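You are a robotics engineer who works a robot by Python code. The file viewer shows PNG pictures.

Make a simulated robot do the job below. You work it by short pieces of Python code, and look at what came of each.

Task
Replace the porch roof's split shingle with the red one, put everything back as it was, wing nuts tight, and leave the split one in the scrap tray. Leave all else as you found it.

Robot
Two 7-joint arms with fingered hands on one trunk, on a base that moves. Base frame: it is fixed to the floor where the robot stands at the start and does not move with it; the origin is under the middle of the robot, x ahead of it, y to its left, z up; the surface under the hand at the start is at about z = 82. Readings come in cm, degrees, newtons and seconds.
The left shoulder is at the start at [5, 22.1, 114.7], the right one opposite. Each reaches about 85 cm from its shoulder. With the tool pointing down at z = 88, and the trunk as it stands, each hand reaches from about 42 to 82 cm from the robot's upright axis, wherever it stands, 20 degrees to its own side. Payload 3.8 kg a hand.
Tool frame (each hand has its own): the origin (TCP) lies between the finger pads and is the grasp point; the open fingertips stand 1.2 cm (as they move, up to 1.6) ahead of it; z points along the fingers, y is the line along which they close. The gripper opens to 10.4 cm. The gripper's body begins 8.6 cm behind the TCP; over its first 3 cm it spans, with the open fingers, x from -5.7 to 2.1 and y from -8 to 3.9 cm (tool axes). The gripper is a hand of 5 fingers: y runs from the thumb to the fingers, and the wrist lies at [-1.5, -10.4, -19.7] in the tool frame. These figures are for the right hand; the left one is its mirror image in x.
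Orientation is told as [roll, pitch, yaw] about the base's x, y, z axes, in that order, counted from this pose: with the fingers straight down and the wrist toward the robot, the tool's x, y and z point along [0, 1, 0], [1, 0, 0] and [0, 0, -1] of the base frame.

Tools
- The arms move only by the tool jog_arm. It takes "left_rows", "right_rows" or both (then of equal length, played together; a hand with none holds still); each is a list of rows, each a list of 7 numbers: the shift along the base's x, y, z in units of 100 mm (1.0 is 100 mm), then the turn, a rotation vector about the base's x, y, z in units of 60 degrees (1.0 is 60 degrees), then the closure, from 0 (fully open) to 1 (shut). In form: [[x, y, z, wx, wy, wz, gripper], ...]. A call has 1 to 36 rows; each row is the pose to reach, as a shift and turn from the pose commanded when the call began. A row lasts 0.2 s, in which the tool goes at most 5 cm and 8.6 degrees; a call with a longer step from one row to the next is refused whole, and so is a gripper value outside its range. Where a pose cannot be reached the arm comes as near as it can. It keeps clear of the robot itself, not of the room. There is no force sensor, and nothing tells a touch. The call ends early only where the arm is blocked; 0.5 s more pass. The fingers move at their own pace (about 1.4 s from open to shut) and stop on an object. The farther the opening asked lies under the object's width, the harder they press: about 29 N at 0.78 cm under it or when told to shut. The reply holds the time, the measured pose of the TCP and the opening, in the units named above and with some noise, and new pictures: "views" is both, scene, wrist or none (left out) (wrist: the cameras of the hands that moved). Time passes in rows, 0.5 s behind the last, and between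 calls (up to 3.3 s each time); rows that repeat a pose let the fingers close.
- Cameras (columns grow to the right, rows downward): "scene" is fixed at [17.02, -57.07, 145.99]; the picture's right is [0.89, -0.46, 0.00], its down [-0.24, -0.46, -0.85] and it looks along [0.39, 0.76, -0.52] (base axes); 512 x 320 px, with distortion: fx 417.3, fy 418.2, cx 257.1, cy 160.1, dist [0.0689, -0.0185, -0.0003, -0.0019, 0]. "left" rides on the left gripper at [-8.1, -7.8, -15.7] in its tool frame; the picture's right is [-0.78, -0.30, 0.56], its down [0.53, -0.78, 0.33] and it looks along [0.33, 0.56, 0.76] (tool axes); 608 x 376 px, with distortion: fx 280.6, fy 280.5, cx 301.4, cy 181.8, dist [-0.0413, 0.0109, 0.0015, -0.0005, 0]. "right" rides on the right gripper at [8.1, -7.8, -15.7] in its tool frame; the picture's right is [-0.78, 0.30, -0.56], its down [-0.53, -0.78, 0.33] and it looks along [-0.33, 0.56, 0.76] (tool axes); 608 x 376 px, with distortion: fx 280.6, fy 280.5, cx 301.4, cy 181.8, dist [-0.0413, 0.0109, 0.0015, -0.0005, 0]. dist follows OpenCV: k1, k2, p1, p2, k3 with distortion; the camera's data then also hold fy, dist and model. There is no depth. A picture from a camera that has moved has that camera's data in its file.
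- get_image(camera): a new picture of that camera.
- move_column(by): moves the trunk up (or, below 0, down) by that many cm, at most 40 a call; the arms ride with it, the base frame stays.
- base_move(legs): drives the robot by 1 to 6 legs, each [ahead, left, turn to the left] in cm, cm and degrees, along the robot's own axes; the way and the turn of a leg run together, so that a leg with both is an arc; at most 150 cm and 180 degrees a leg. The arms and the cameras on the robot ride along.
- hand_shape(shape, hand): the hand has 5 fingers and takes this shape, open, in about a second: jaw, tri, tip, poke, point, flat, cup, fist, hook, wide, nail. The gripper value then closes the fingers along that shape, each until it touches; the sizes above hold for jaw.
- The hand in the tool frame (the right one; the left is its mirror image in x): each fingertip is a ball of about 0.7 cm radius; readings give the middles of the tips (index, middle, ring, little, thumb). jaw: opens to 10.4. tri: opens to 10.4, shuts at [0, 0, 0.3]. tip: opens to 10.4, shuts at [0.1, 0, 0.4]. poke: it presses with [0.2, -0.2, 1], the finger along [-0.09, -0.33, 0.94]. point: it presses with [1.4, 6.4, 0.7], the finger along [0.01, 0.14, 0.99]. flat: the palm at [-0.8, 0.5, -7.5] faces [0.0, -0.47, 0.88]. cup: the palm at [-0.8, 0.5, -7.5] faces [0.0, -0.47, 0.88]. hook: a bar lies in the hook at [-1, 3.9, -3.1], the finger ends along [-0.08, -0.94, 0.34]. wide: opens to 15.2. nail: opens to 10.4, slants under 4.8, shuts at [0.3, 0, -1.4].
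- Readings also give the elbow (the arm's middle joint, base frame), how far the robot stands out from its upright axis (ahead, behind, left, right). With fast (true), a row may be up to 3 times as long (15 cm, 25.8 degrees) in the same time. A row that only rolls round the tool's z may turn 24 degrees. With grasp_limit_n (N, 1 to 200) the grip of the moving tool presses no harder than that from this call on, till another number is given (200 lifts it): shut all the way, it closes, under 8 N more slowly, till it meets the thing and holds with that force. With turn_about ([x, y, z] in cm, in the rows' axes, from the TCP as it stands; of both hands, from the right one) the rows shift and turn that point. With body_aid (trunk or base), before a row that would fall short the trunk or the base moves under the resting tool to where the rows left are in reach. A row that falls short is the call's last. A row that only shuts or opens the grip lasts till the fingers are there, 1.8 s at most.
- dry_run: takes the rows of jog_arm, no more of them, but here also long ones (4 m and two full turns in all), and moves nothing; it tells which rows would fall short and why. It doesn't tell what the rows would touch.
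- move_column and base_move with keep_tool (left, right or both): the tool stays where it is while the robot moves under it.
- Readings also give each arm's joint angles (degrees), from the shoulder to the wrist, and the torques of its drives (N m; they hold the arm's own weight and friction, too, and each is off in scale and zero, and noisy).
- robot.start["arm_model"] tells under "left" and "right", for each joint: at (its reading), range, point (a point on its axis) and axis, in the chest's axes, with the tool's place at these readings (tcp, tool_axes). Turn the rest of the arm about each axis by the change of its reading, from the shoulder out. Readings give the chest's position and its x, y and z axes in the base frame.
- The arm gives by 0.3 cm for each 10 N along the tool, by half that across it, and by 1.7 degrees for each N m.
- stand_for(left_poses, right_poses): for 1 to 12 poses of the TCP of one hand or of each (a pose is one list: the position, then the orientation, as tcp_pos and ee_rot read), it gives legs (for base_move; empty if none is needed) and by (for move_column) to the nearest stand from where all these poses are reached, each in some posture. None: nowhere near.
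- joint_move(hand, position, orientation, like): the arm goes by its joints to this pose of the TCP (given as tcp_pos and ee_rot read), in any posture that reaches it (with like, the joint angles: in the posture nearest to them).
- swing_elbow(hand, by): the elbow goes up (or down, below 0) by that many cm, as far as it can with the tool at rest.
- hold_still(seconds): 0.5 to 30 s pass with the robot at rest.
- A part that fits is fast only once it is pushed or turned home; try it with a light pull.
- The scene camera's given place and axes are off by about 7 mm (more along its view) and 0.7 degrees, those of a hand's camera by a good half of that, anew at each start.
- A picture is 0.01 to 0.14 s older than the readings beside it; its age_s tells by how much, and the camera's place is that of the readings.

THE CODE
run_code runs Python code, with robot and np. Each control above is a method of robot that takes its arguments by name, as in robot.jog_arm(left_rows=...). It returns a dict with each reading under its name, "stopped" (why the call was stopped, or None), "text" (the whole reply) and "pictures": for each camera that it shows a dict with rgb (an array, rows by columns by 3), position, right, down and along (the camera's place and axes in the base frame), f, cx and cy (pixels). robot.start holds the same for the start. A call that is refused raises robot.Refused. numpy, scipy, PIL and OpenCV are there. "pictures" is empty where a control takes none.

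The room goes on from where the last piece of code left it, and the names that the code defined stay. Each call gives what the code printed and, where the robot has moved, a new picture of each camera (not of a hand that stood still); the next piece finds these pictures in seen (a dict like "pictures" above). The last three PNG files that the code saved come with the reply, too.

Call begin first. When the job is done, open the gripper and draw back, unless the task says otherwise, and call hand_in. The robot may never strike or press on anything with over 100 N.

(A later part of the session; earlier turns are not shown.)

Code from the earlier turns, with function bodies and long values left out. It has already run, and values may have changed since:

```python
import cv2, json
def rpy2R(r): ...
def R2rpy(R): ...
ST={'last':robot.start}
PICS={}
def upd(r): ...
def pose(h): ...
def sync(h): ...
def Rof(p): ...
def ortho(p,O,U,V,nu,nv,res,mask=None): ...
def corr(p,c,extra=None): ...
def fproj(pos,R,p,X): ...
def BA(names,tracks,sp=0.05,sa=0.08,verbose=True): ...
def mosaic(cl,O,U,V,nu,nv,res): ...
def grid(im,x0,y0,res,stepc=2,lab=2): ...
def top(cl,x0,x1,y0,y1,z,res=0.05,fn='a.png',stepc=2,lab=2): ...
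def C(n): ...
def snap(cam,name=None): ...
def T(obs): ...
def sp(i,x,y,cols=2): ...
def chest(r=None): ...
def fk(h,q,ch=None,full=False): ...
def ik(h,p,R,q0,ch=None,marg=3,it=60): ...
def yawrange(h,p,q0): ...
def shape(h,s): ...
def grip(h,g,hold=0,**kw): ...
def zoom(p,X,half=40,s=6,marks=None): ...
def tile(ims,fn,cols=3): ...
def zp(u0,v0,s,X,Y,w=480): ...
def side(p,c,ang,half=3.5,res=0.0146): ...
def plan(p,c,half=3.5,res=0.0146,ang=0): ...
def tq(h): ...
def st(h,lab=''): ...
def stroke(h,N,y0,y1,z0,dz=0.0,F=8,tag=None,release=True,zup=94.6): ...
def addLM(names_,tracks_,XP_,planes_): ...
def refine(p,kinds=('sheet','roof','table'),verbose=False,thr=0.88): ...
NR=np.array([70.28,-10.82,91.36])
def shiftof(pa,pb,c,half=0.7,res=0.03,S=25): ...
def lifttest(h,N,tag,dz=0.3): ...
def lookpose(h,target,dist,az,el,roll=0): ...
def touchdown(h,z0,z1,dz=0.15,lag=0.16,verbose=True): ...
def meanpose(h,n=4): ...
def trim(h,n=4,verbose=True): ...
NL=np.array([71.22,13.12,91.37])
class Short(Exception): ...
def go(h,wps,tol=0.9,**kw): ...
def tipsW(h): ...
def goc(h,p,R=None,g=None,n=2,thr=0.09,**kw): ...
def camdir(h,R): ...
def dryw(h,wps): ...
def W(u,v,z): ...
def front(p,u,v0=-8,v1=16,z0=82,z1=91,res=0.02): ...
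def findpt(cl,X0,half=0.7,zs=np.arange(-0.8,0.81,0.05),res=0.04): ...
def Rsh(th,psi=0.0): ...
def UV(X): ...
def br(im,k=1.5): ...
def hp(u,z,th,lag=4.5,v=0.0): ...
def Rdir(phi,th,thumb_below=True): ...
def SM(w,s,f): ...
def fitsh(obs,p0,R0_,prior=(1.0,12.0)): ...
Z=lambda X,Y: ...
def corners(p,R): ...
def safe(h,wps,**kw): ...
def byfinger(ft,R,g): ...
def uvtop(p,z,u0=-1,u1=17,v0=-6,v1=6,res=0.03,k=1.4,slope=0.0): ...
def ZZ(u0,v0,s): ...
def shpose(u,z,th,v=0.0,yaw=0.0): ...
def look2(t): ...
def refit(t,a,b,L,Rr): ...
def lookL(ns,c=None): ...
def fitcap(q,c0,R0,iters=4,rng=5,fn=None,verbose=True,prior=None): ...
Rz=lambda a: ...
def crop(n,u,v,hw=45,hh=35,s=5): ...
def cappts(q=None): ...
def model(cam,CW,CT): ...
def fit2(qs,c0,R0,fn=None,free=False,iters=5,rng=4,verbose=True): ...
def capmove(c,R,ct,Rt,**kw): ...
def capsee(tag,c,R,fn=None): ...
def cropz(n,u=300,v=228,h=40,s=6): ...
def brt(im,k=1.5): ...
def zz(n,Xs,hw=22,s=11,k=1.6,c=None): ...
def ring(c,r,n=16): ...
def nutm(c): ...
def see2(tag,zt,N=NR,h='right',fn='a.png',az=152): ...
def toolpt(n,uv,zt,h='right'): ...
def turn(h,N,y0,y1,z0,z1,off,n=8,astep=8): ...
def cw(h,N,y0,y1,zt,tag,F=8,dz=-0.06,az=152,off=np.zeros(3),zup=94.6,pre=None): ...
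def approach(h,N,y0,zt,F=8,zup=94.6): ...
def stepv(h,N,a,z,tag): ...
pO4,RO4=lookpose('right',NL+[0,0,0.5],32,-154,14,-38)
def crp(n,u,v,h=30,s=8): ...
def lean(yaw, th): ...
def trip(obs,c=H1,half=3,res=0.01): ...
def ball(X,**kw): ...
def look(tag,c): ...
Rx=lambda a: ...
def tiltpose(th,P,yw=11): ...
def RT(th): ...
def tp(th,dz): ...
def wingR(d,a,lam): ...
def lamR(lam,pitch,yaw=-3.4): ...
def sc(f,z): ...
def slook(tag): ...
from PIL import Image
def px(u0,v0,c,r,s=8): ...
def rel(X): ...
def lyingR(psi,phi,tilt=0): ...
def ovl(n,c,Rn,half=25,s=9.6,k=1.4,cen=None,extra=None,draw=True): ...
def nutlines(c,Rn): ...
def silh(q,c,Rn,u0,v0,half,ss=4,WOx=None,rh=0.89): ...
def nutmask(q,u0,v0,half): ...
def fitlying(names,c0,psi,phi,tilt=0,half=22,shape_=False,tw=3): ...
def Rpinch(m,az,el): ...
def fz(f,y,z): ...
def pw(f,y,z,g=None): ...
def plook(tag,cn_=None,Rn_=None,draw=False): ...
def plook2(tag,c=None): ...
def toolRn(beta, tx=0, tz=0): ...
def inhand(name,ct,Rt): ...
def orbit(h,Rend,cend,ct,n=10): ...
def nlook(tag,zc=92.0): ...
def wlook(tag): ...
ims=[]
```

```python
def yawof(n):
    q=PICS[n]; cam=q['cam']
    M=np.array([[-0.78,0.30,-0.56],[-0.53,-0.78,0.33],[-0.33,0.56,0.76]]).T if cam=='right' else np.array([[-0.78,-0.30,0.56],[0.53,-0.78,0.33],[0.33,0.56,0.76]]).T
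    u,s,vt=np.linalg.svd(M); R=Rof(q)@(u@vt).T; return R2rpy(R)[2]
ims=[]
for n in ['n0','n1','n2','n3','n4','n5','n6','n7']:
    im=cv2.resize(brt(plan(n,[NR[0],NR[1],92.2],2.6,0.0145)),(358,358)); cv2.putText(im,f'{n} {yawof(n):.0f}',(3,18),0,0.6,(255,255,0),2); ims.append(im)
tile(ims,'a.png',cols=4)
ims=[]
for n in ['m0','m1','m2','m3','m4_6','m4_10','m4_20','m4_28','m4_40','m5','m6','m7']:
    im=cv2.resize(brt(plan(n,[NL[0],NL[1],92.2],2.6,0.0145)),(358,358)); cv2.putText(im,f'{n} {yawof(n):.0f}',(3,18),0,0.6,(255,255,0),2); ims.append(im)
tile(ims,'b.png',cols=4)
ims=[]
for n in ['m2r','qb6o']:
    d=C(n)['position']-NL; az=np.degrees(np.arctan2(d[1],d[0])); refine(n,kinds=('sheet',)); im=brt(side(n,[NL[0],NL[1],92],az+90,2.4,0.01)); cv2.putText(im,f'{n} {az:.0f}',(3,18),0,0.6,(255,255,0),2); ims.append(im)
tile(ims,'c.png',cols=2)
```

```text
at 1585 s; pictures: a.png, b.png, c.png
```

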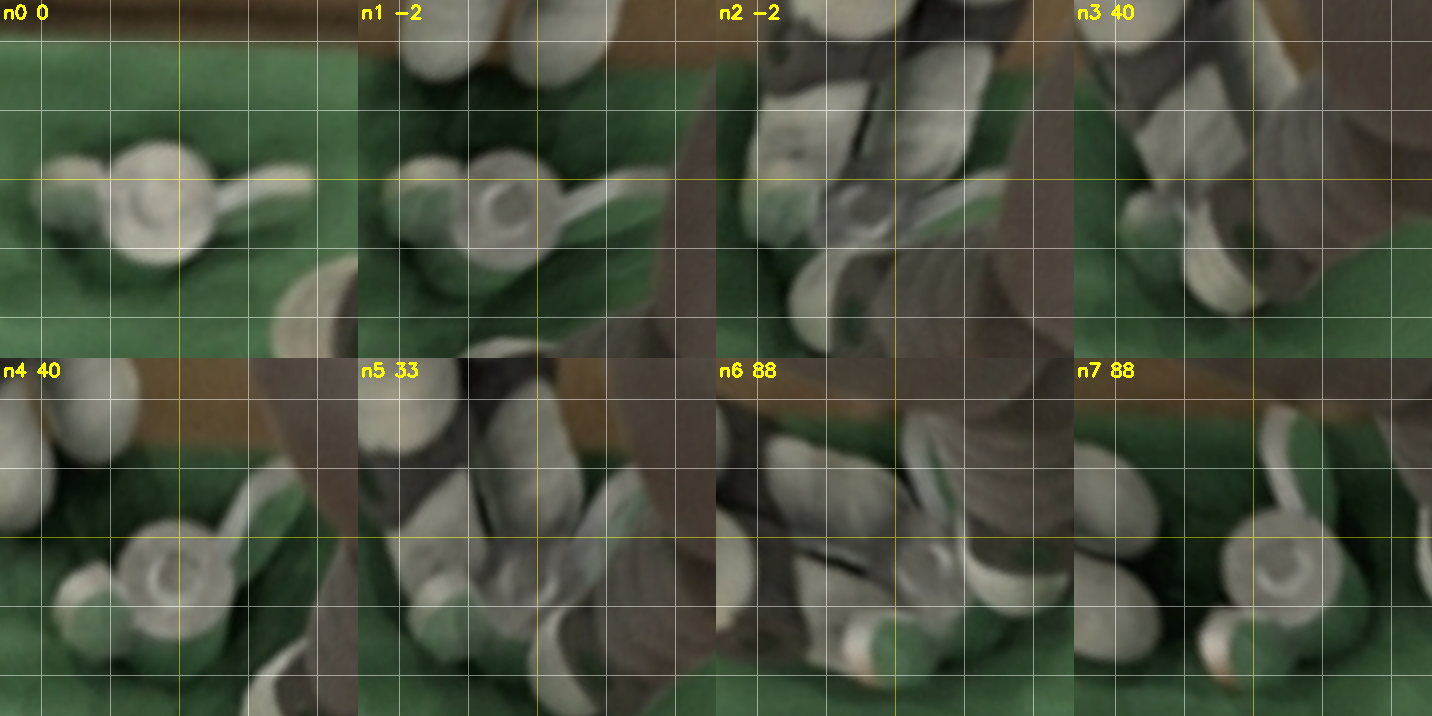

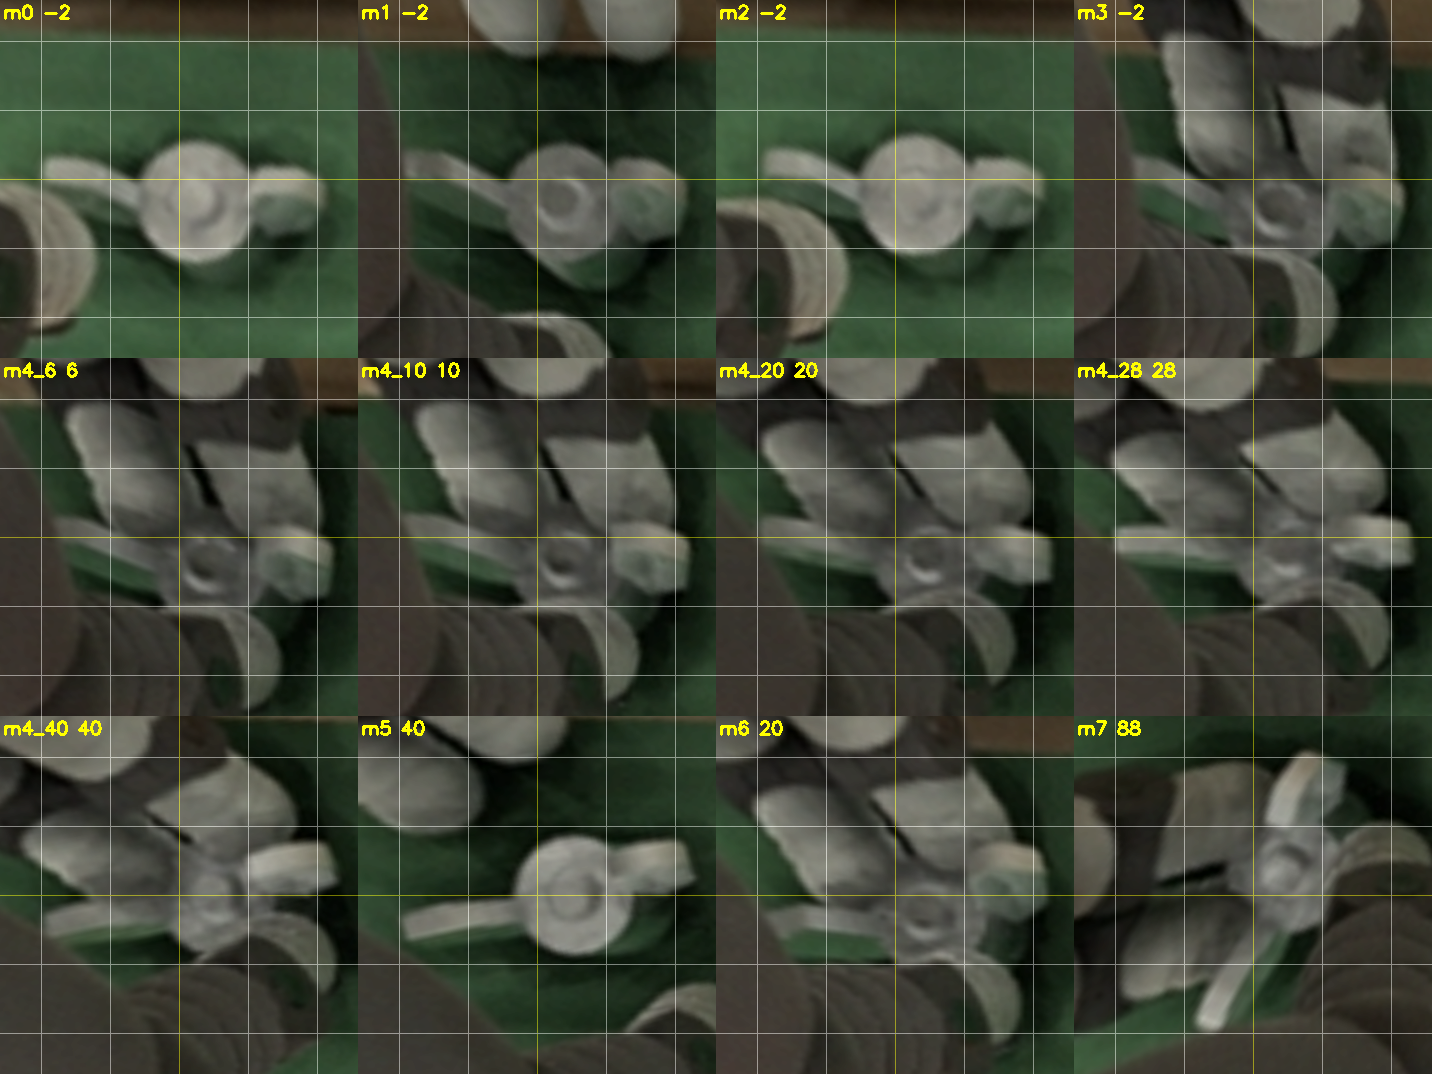

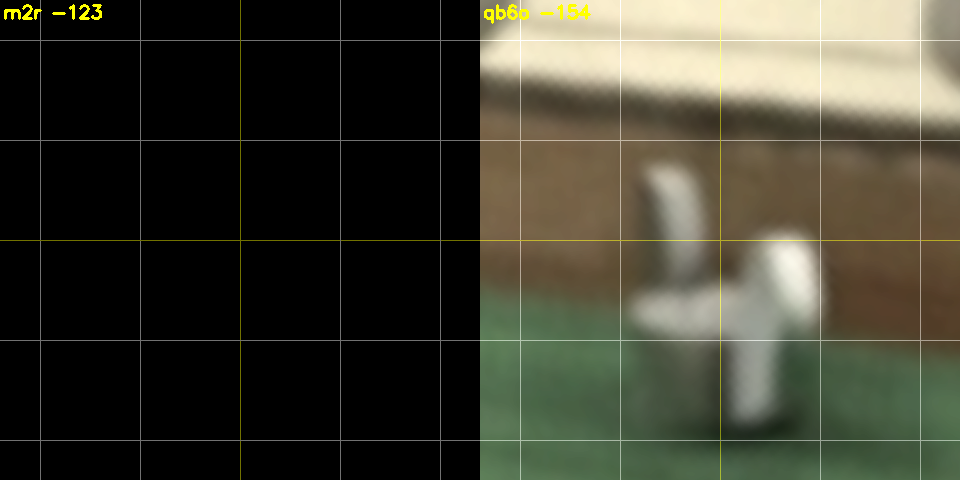

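```python
safe('left',[([NL[0]-1,NL[1],100],None,None),([62,20,112],rpy2R([0,0,-40]),None)],quiet=True)
safe('right',[(pO4+[-2,-3,9],None,None),([56,-22,112],rpy2R([0,-25,25]),None)],quiet=True)
print(ST['last']['text'])
snap('scene','f1s');snap('left','f1l');snap('right','f1r')
tile([cv2.resize(PICS[k]['rgb'],None,fx=2,fy=2,interpolation=cv2.INTER_CUBIC) for k in ['scene0','f1s']],'a.png',cols=1)
```

```text
time: 1588.8
left_tcp_pos: [61.82, 19.71, 112.16]
left_ee_rot: [0.4, -0.1, -40.1]
left_grip_width: 4.17
left_shape: tri
left_fingertips: [[-0.91, 2.82, 0.42], [0.9, 2.78, 0.34], [2.48, -0.76, -5.62], [3.6, -0.85, -6.2], [0.01, -2.9, 0.25]]
left_joint angles: [127.0, 60.1, -103.3, 100.3, 106.9, -63.2, -0.2]
left_joint torques: [12.82, -2.83, 7.4, -1.11, 0.01, 0.67, -0.05]
left_elbow: [28.46, 46.0, 125.08]
right_tcp_pos: [55.76, -21.93, 112.02]
right_ee_rot: [0.1, -25.3, 24.8]
right_grip_width: 9.61
right_shape: fist
right_fingertips: [[0.52, -0.41, -5.82], [-0.9, -0.77, -5.84], [-2.55, -0.98, -6.26], [-3.63, -0.96, -6.7], [1.98, 1.77, -1.86]]
right_joint angles: [110.8, 91.2, -86.8, 134.7, 76.6, -44.6, 28.5]
right_joint torques: [6.03, -2.49, 6.86, -1.9, -0.34, 0.84, 0.08]
right_elbow: [15.48, -51.33, 117.87]
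right joints allow a turn about the tool's z of: [130.0, -200.0]
trunk travel left (down, up): [-24.8, 20.9]
robot x, y, heading: [9.0, -0.0, 0.3]
stands out: [59.0, 38.2, 53.2, 58.0]
chest position: [9.25, -0.0, 117.5]
chest axes: [[0.9933, 0.0012, -0.1157], [-0.0012, 1.0, -0.0003], [0.1157, 0.0004, 0.9933]]
at 1589 s; pictures: scene, right, left, a.png
```

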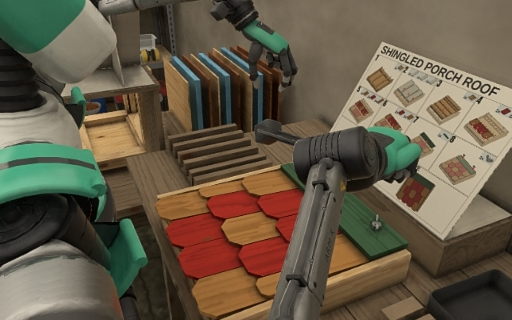

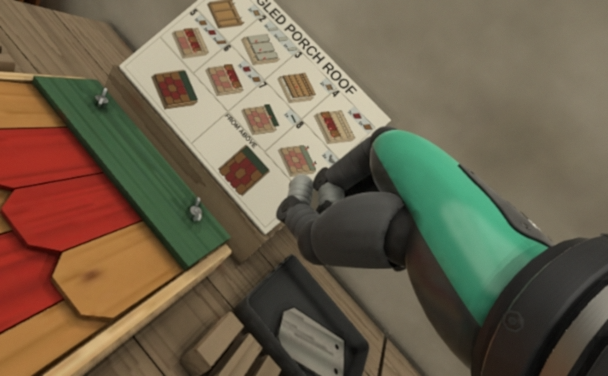

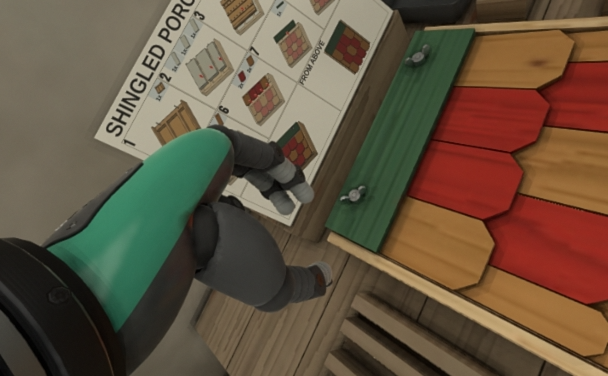

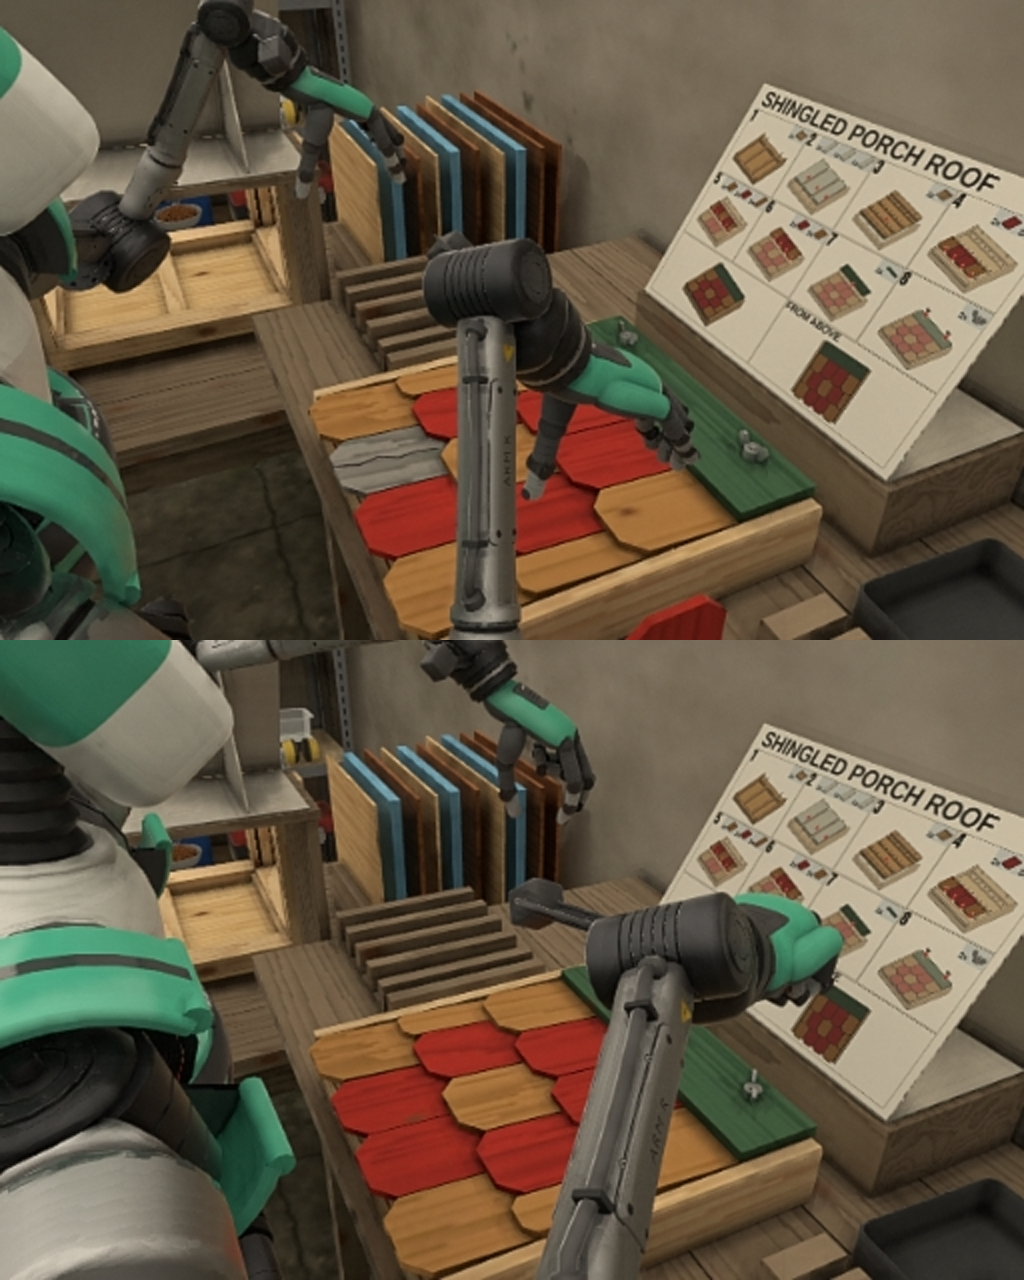

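```python
print([(n,C(n)['position'].round(0).tolist(),round(yawof(n))) for n in ['l4','l10','r3','r4']])
safe('left',[([52,14,113],rpy2R([0,0,-10]),None)],quiet=True)
snap('left','f2l'); refine('f2l',kinds=('sheet',),verbose=True)
def topv(n,c,hx,hy,res=0.06):
    q=C(n); im,_=ortho(q,np.array(c)+[hx,hy,0],[0,-1,0],[-1,0,0],int(2*hy/res),int(2*hx/res),res); im=brt(im,1.2); cv2.putText(im,n,(3,18),0,0.6,(255,255,0),2); return im
tile([topv(n,[53,1.5,89.4],23,21) for n in ['l10','f2l']],'a.png',cols=2)
```

```text
[('l4', [44.0, 3.0, 123.0], -60), ('l10', [47.0, 4.0, 131.0], 0), ('r3', [47.0, -1.0, 131.0], 0), ('r4', [43.0, 8.0, 130.0], 25)]
f2l n 64 corr [-0.02  0.    0.02 -0.06 -0.01  0.04] res 0.03931313813655635
at 1590 s; pictures: scene, left, a.png
```

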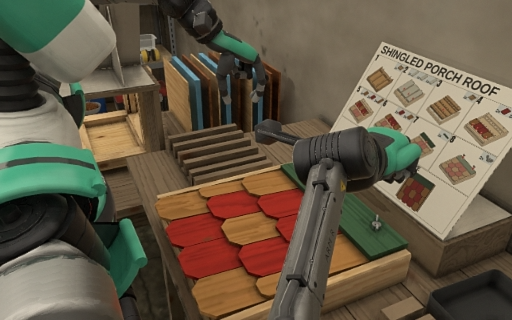

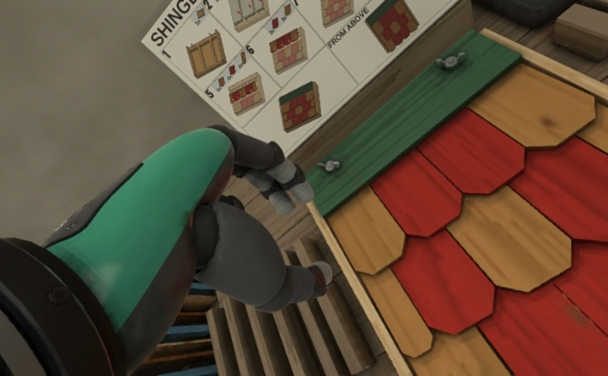

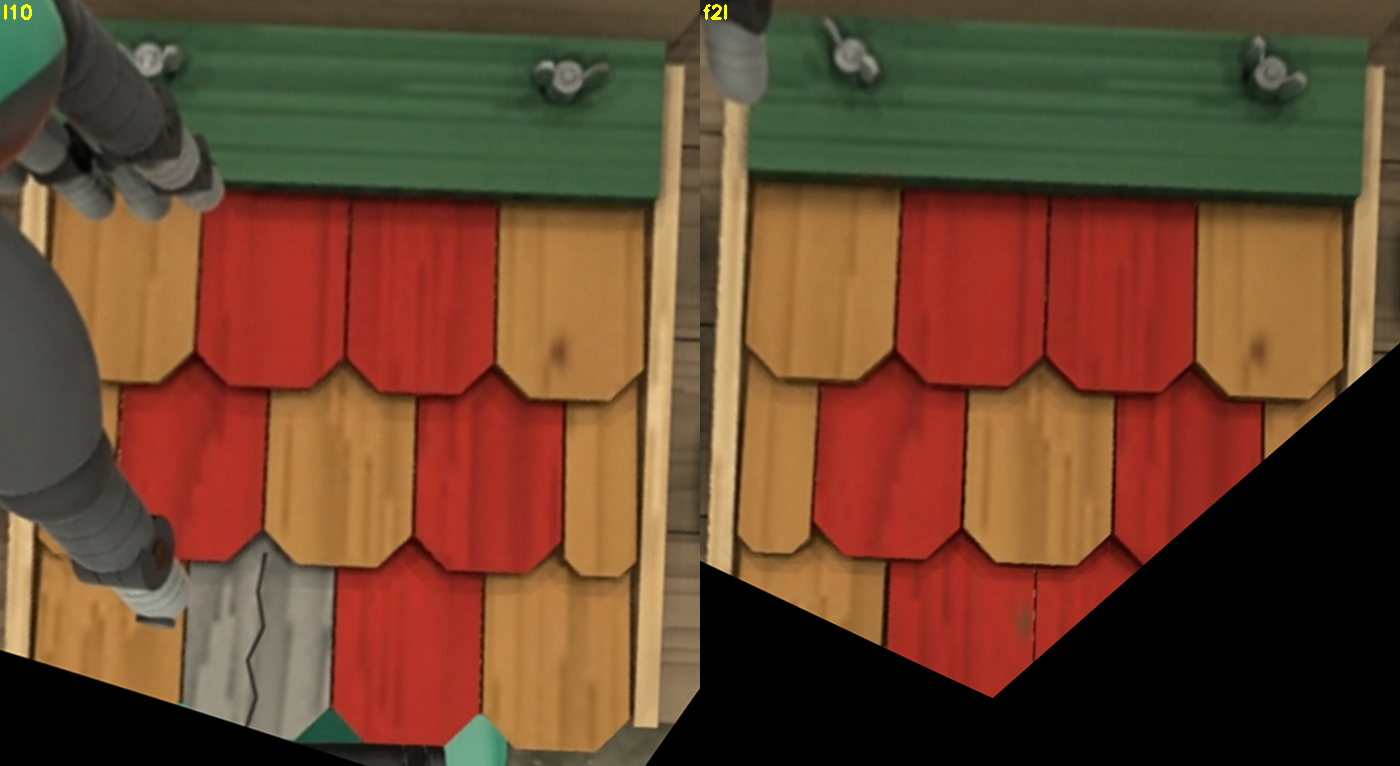

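```python
safe('right',[([56,-22,110],rpy2R([0,0,0]),None)],quiet=True)
shape('right','jaw'); shape('left','jaw')
r=upd(robot.swing_elbow(hand='right',by=-10)); sync('right')
safe('left',[([55,20,112],rpy2R([0,0,0]),0.0)],quiet=True)
r=upd(robot.base_move(legs=[[-9,0,-0.3]])); sync('left'); sync('right'); print(r['text'])
snap('scene','f3s');snap('left','f3l');snap('right','f3r')
for k in ['f3s','f3r']: Image.fromarray(cv2.resize(PICS[k]['rgb'],None,fx=2,fy=2,interpolation=cv2.INTER_CUBIC)).save(k+'.png')
Image.fromarray(brt(zoom(C('f1r'),[77.4,-38.2,83],70,5),1.4)).save('tray.png')
```

```text
time: 1599.0
left_tcp_pos: [45.95, 19.67, 112.11]
left_ee_rot: [0.0, 0.0, -0.4]
left_grip_width: 9.8
left_shape: jaw
left_fingertips: [[-0.69, 5.89, 0.3], [1.15, 5.94, 0.41], [2.71, 5.96, -0.02], [4.32, 5.69, -1.9], [-0.09, -5.99, 0.1]]
left_joint angles: [137.3, 65.1, -107.7, 124.2, 83.5, -77.3, 59.4]
left_joint torques: [9.84, -3.37, 6.76, -2.76, -0.62, 0.32, -0.12]
left_elbow: [16.21, 47.5, 126.72]
right_tcp_pos: [46.83, -22.27, 109.98]
right_ee_rot: [-0.1, 0.0, -0.3]
right_grip_width: 10.39
right_shape: jaw
right_fingertips: [[0.64, 5.85, 0.28], [-1.05, 5.91, 0.38], [-2.8, 5.88, 0.02], [-4.3, 5.67, -1.9], [-0.01, -5.91, 0.18]]
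right_joint angles: [68.9, 58.3, -36.2, 124.1, 62.5, -100.4, 48.3]
right_joint torques: [10.49, 2.56, 7.02, -0.64, -0.46, 0.37, -0.04]
right_elbow: [20.04, -46.32, 111.81]
trunk travel left (down, up): [-25.2, 20.4]
robot x, y, heading: [-0.34, 0.13, -0.2]
stands out: [54.6, 33.9, 54.5, 53.9]
chest position: [0.3, -0.06, 118.04]
chest axes: [[0.9937, -0.0031, -0.1119], [0.0031, 1.0, 0.0], [0.1119, -0.0003, 0.9937]]
at 1599 s; pictures: scene, right, left, f3s.png, f3r.png, tray.png
```

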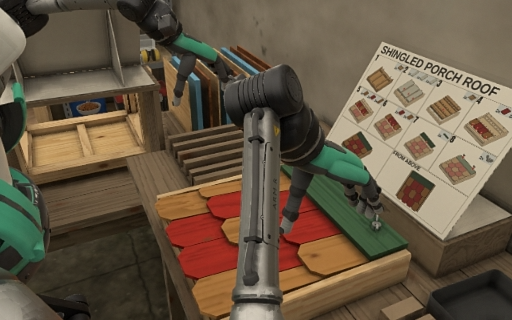

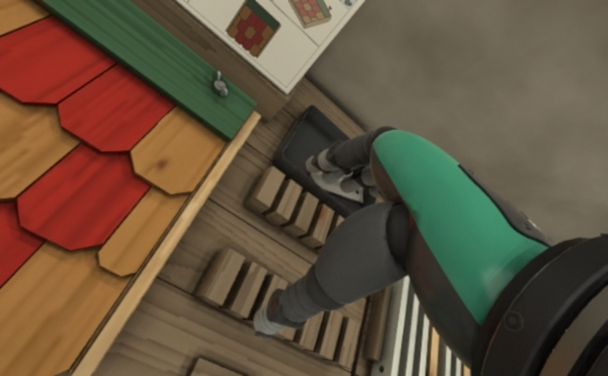

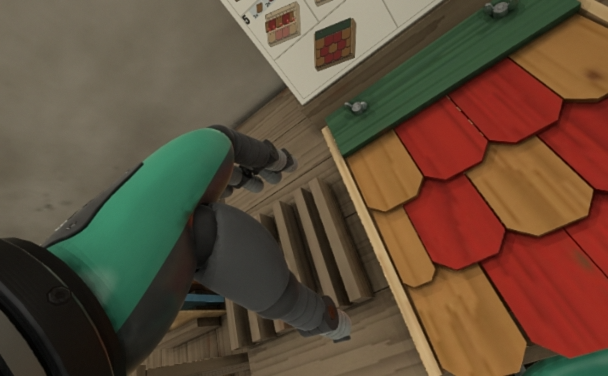

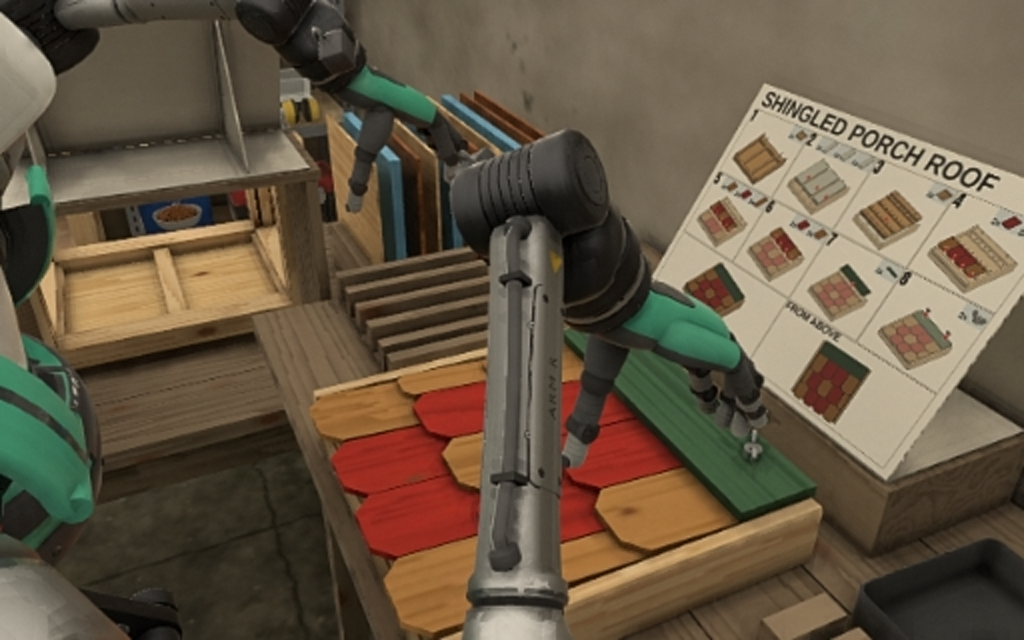

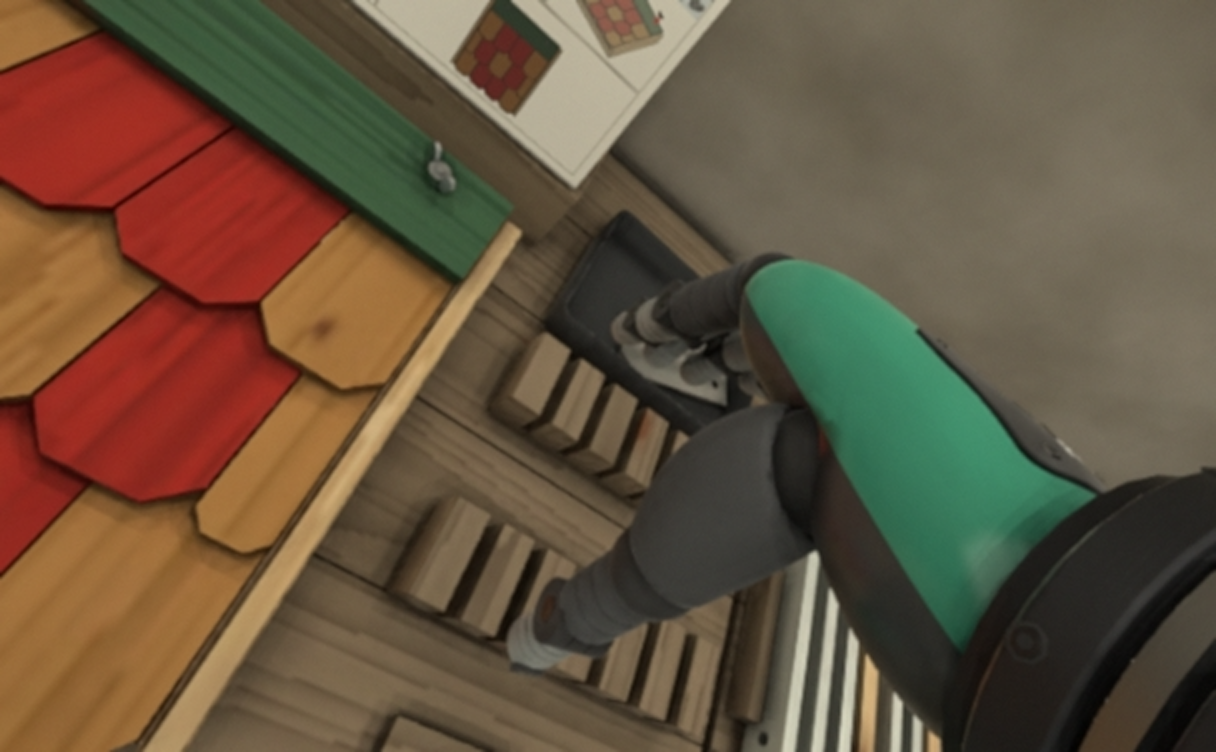

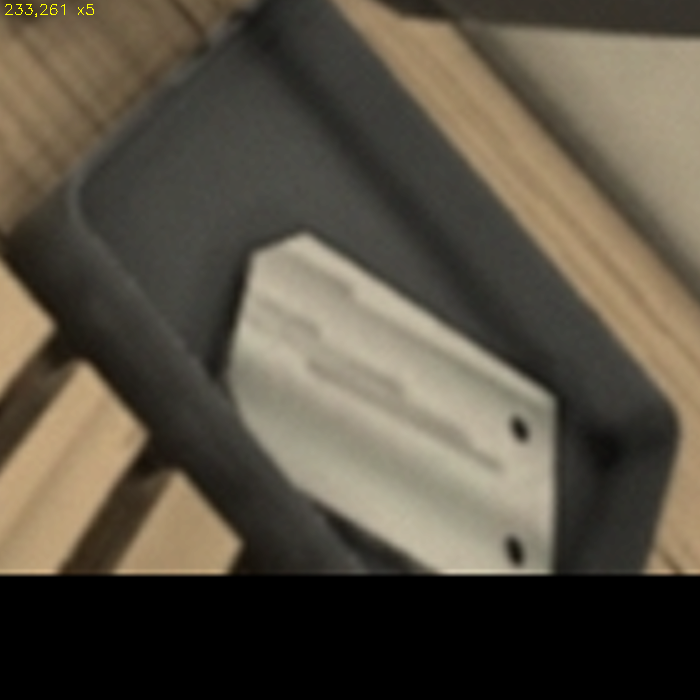

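Request:
hand_in()

```text
Handed in.
```

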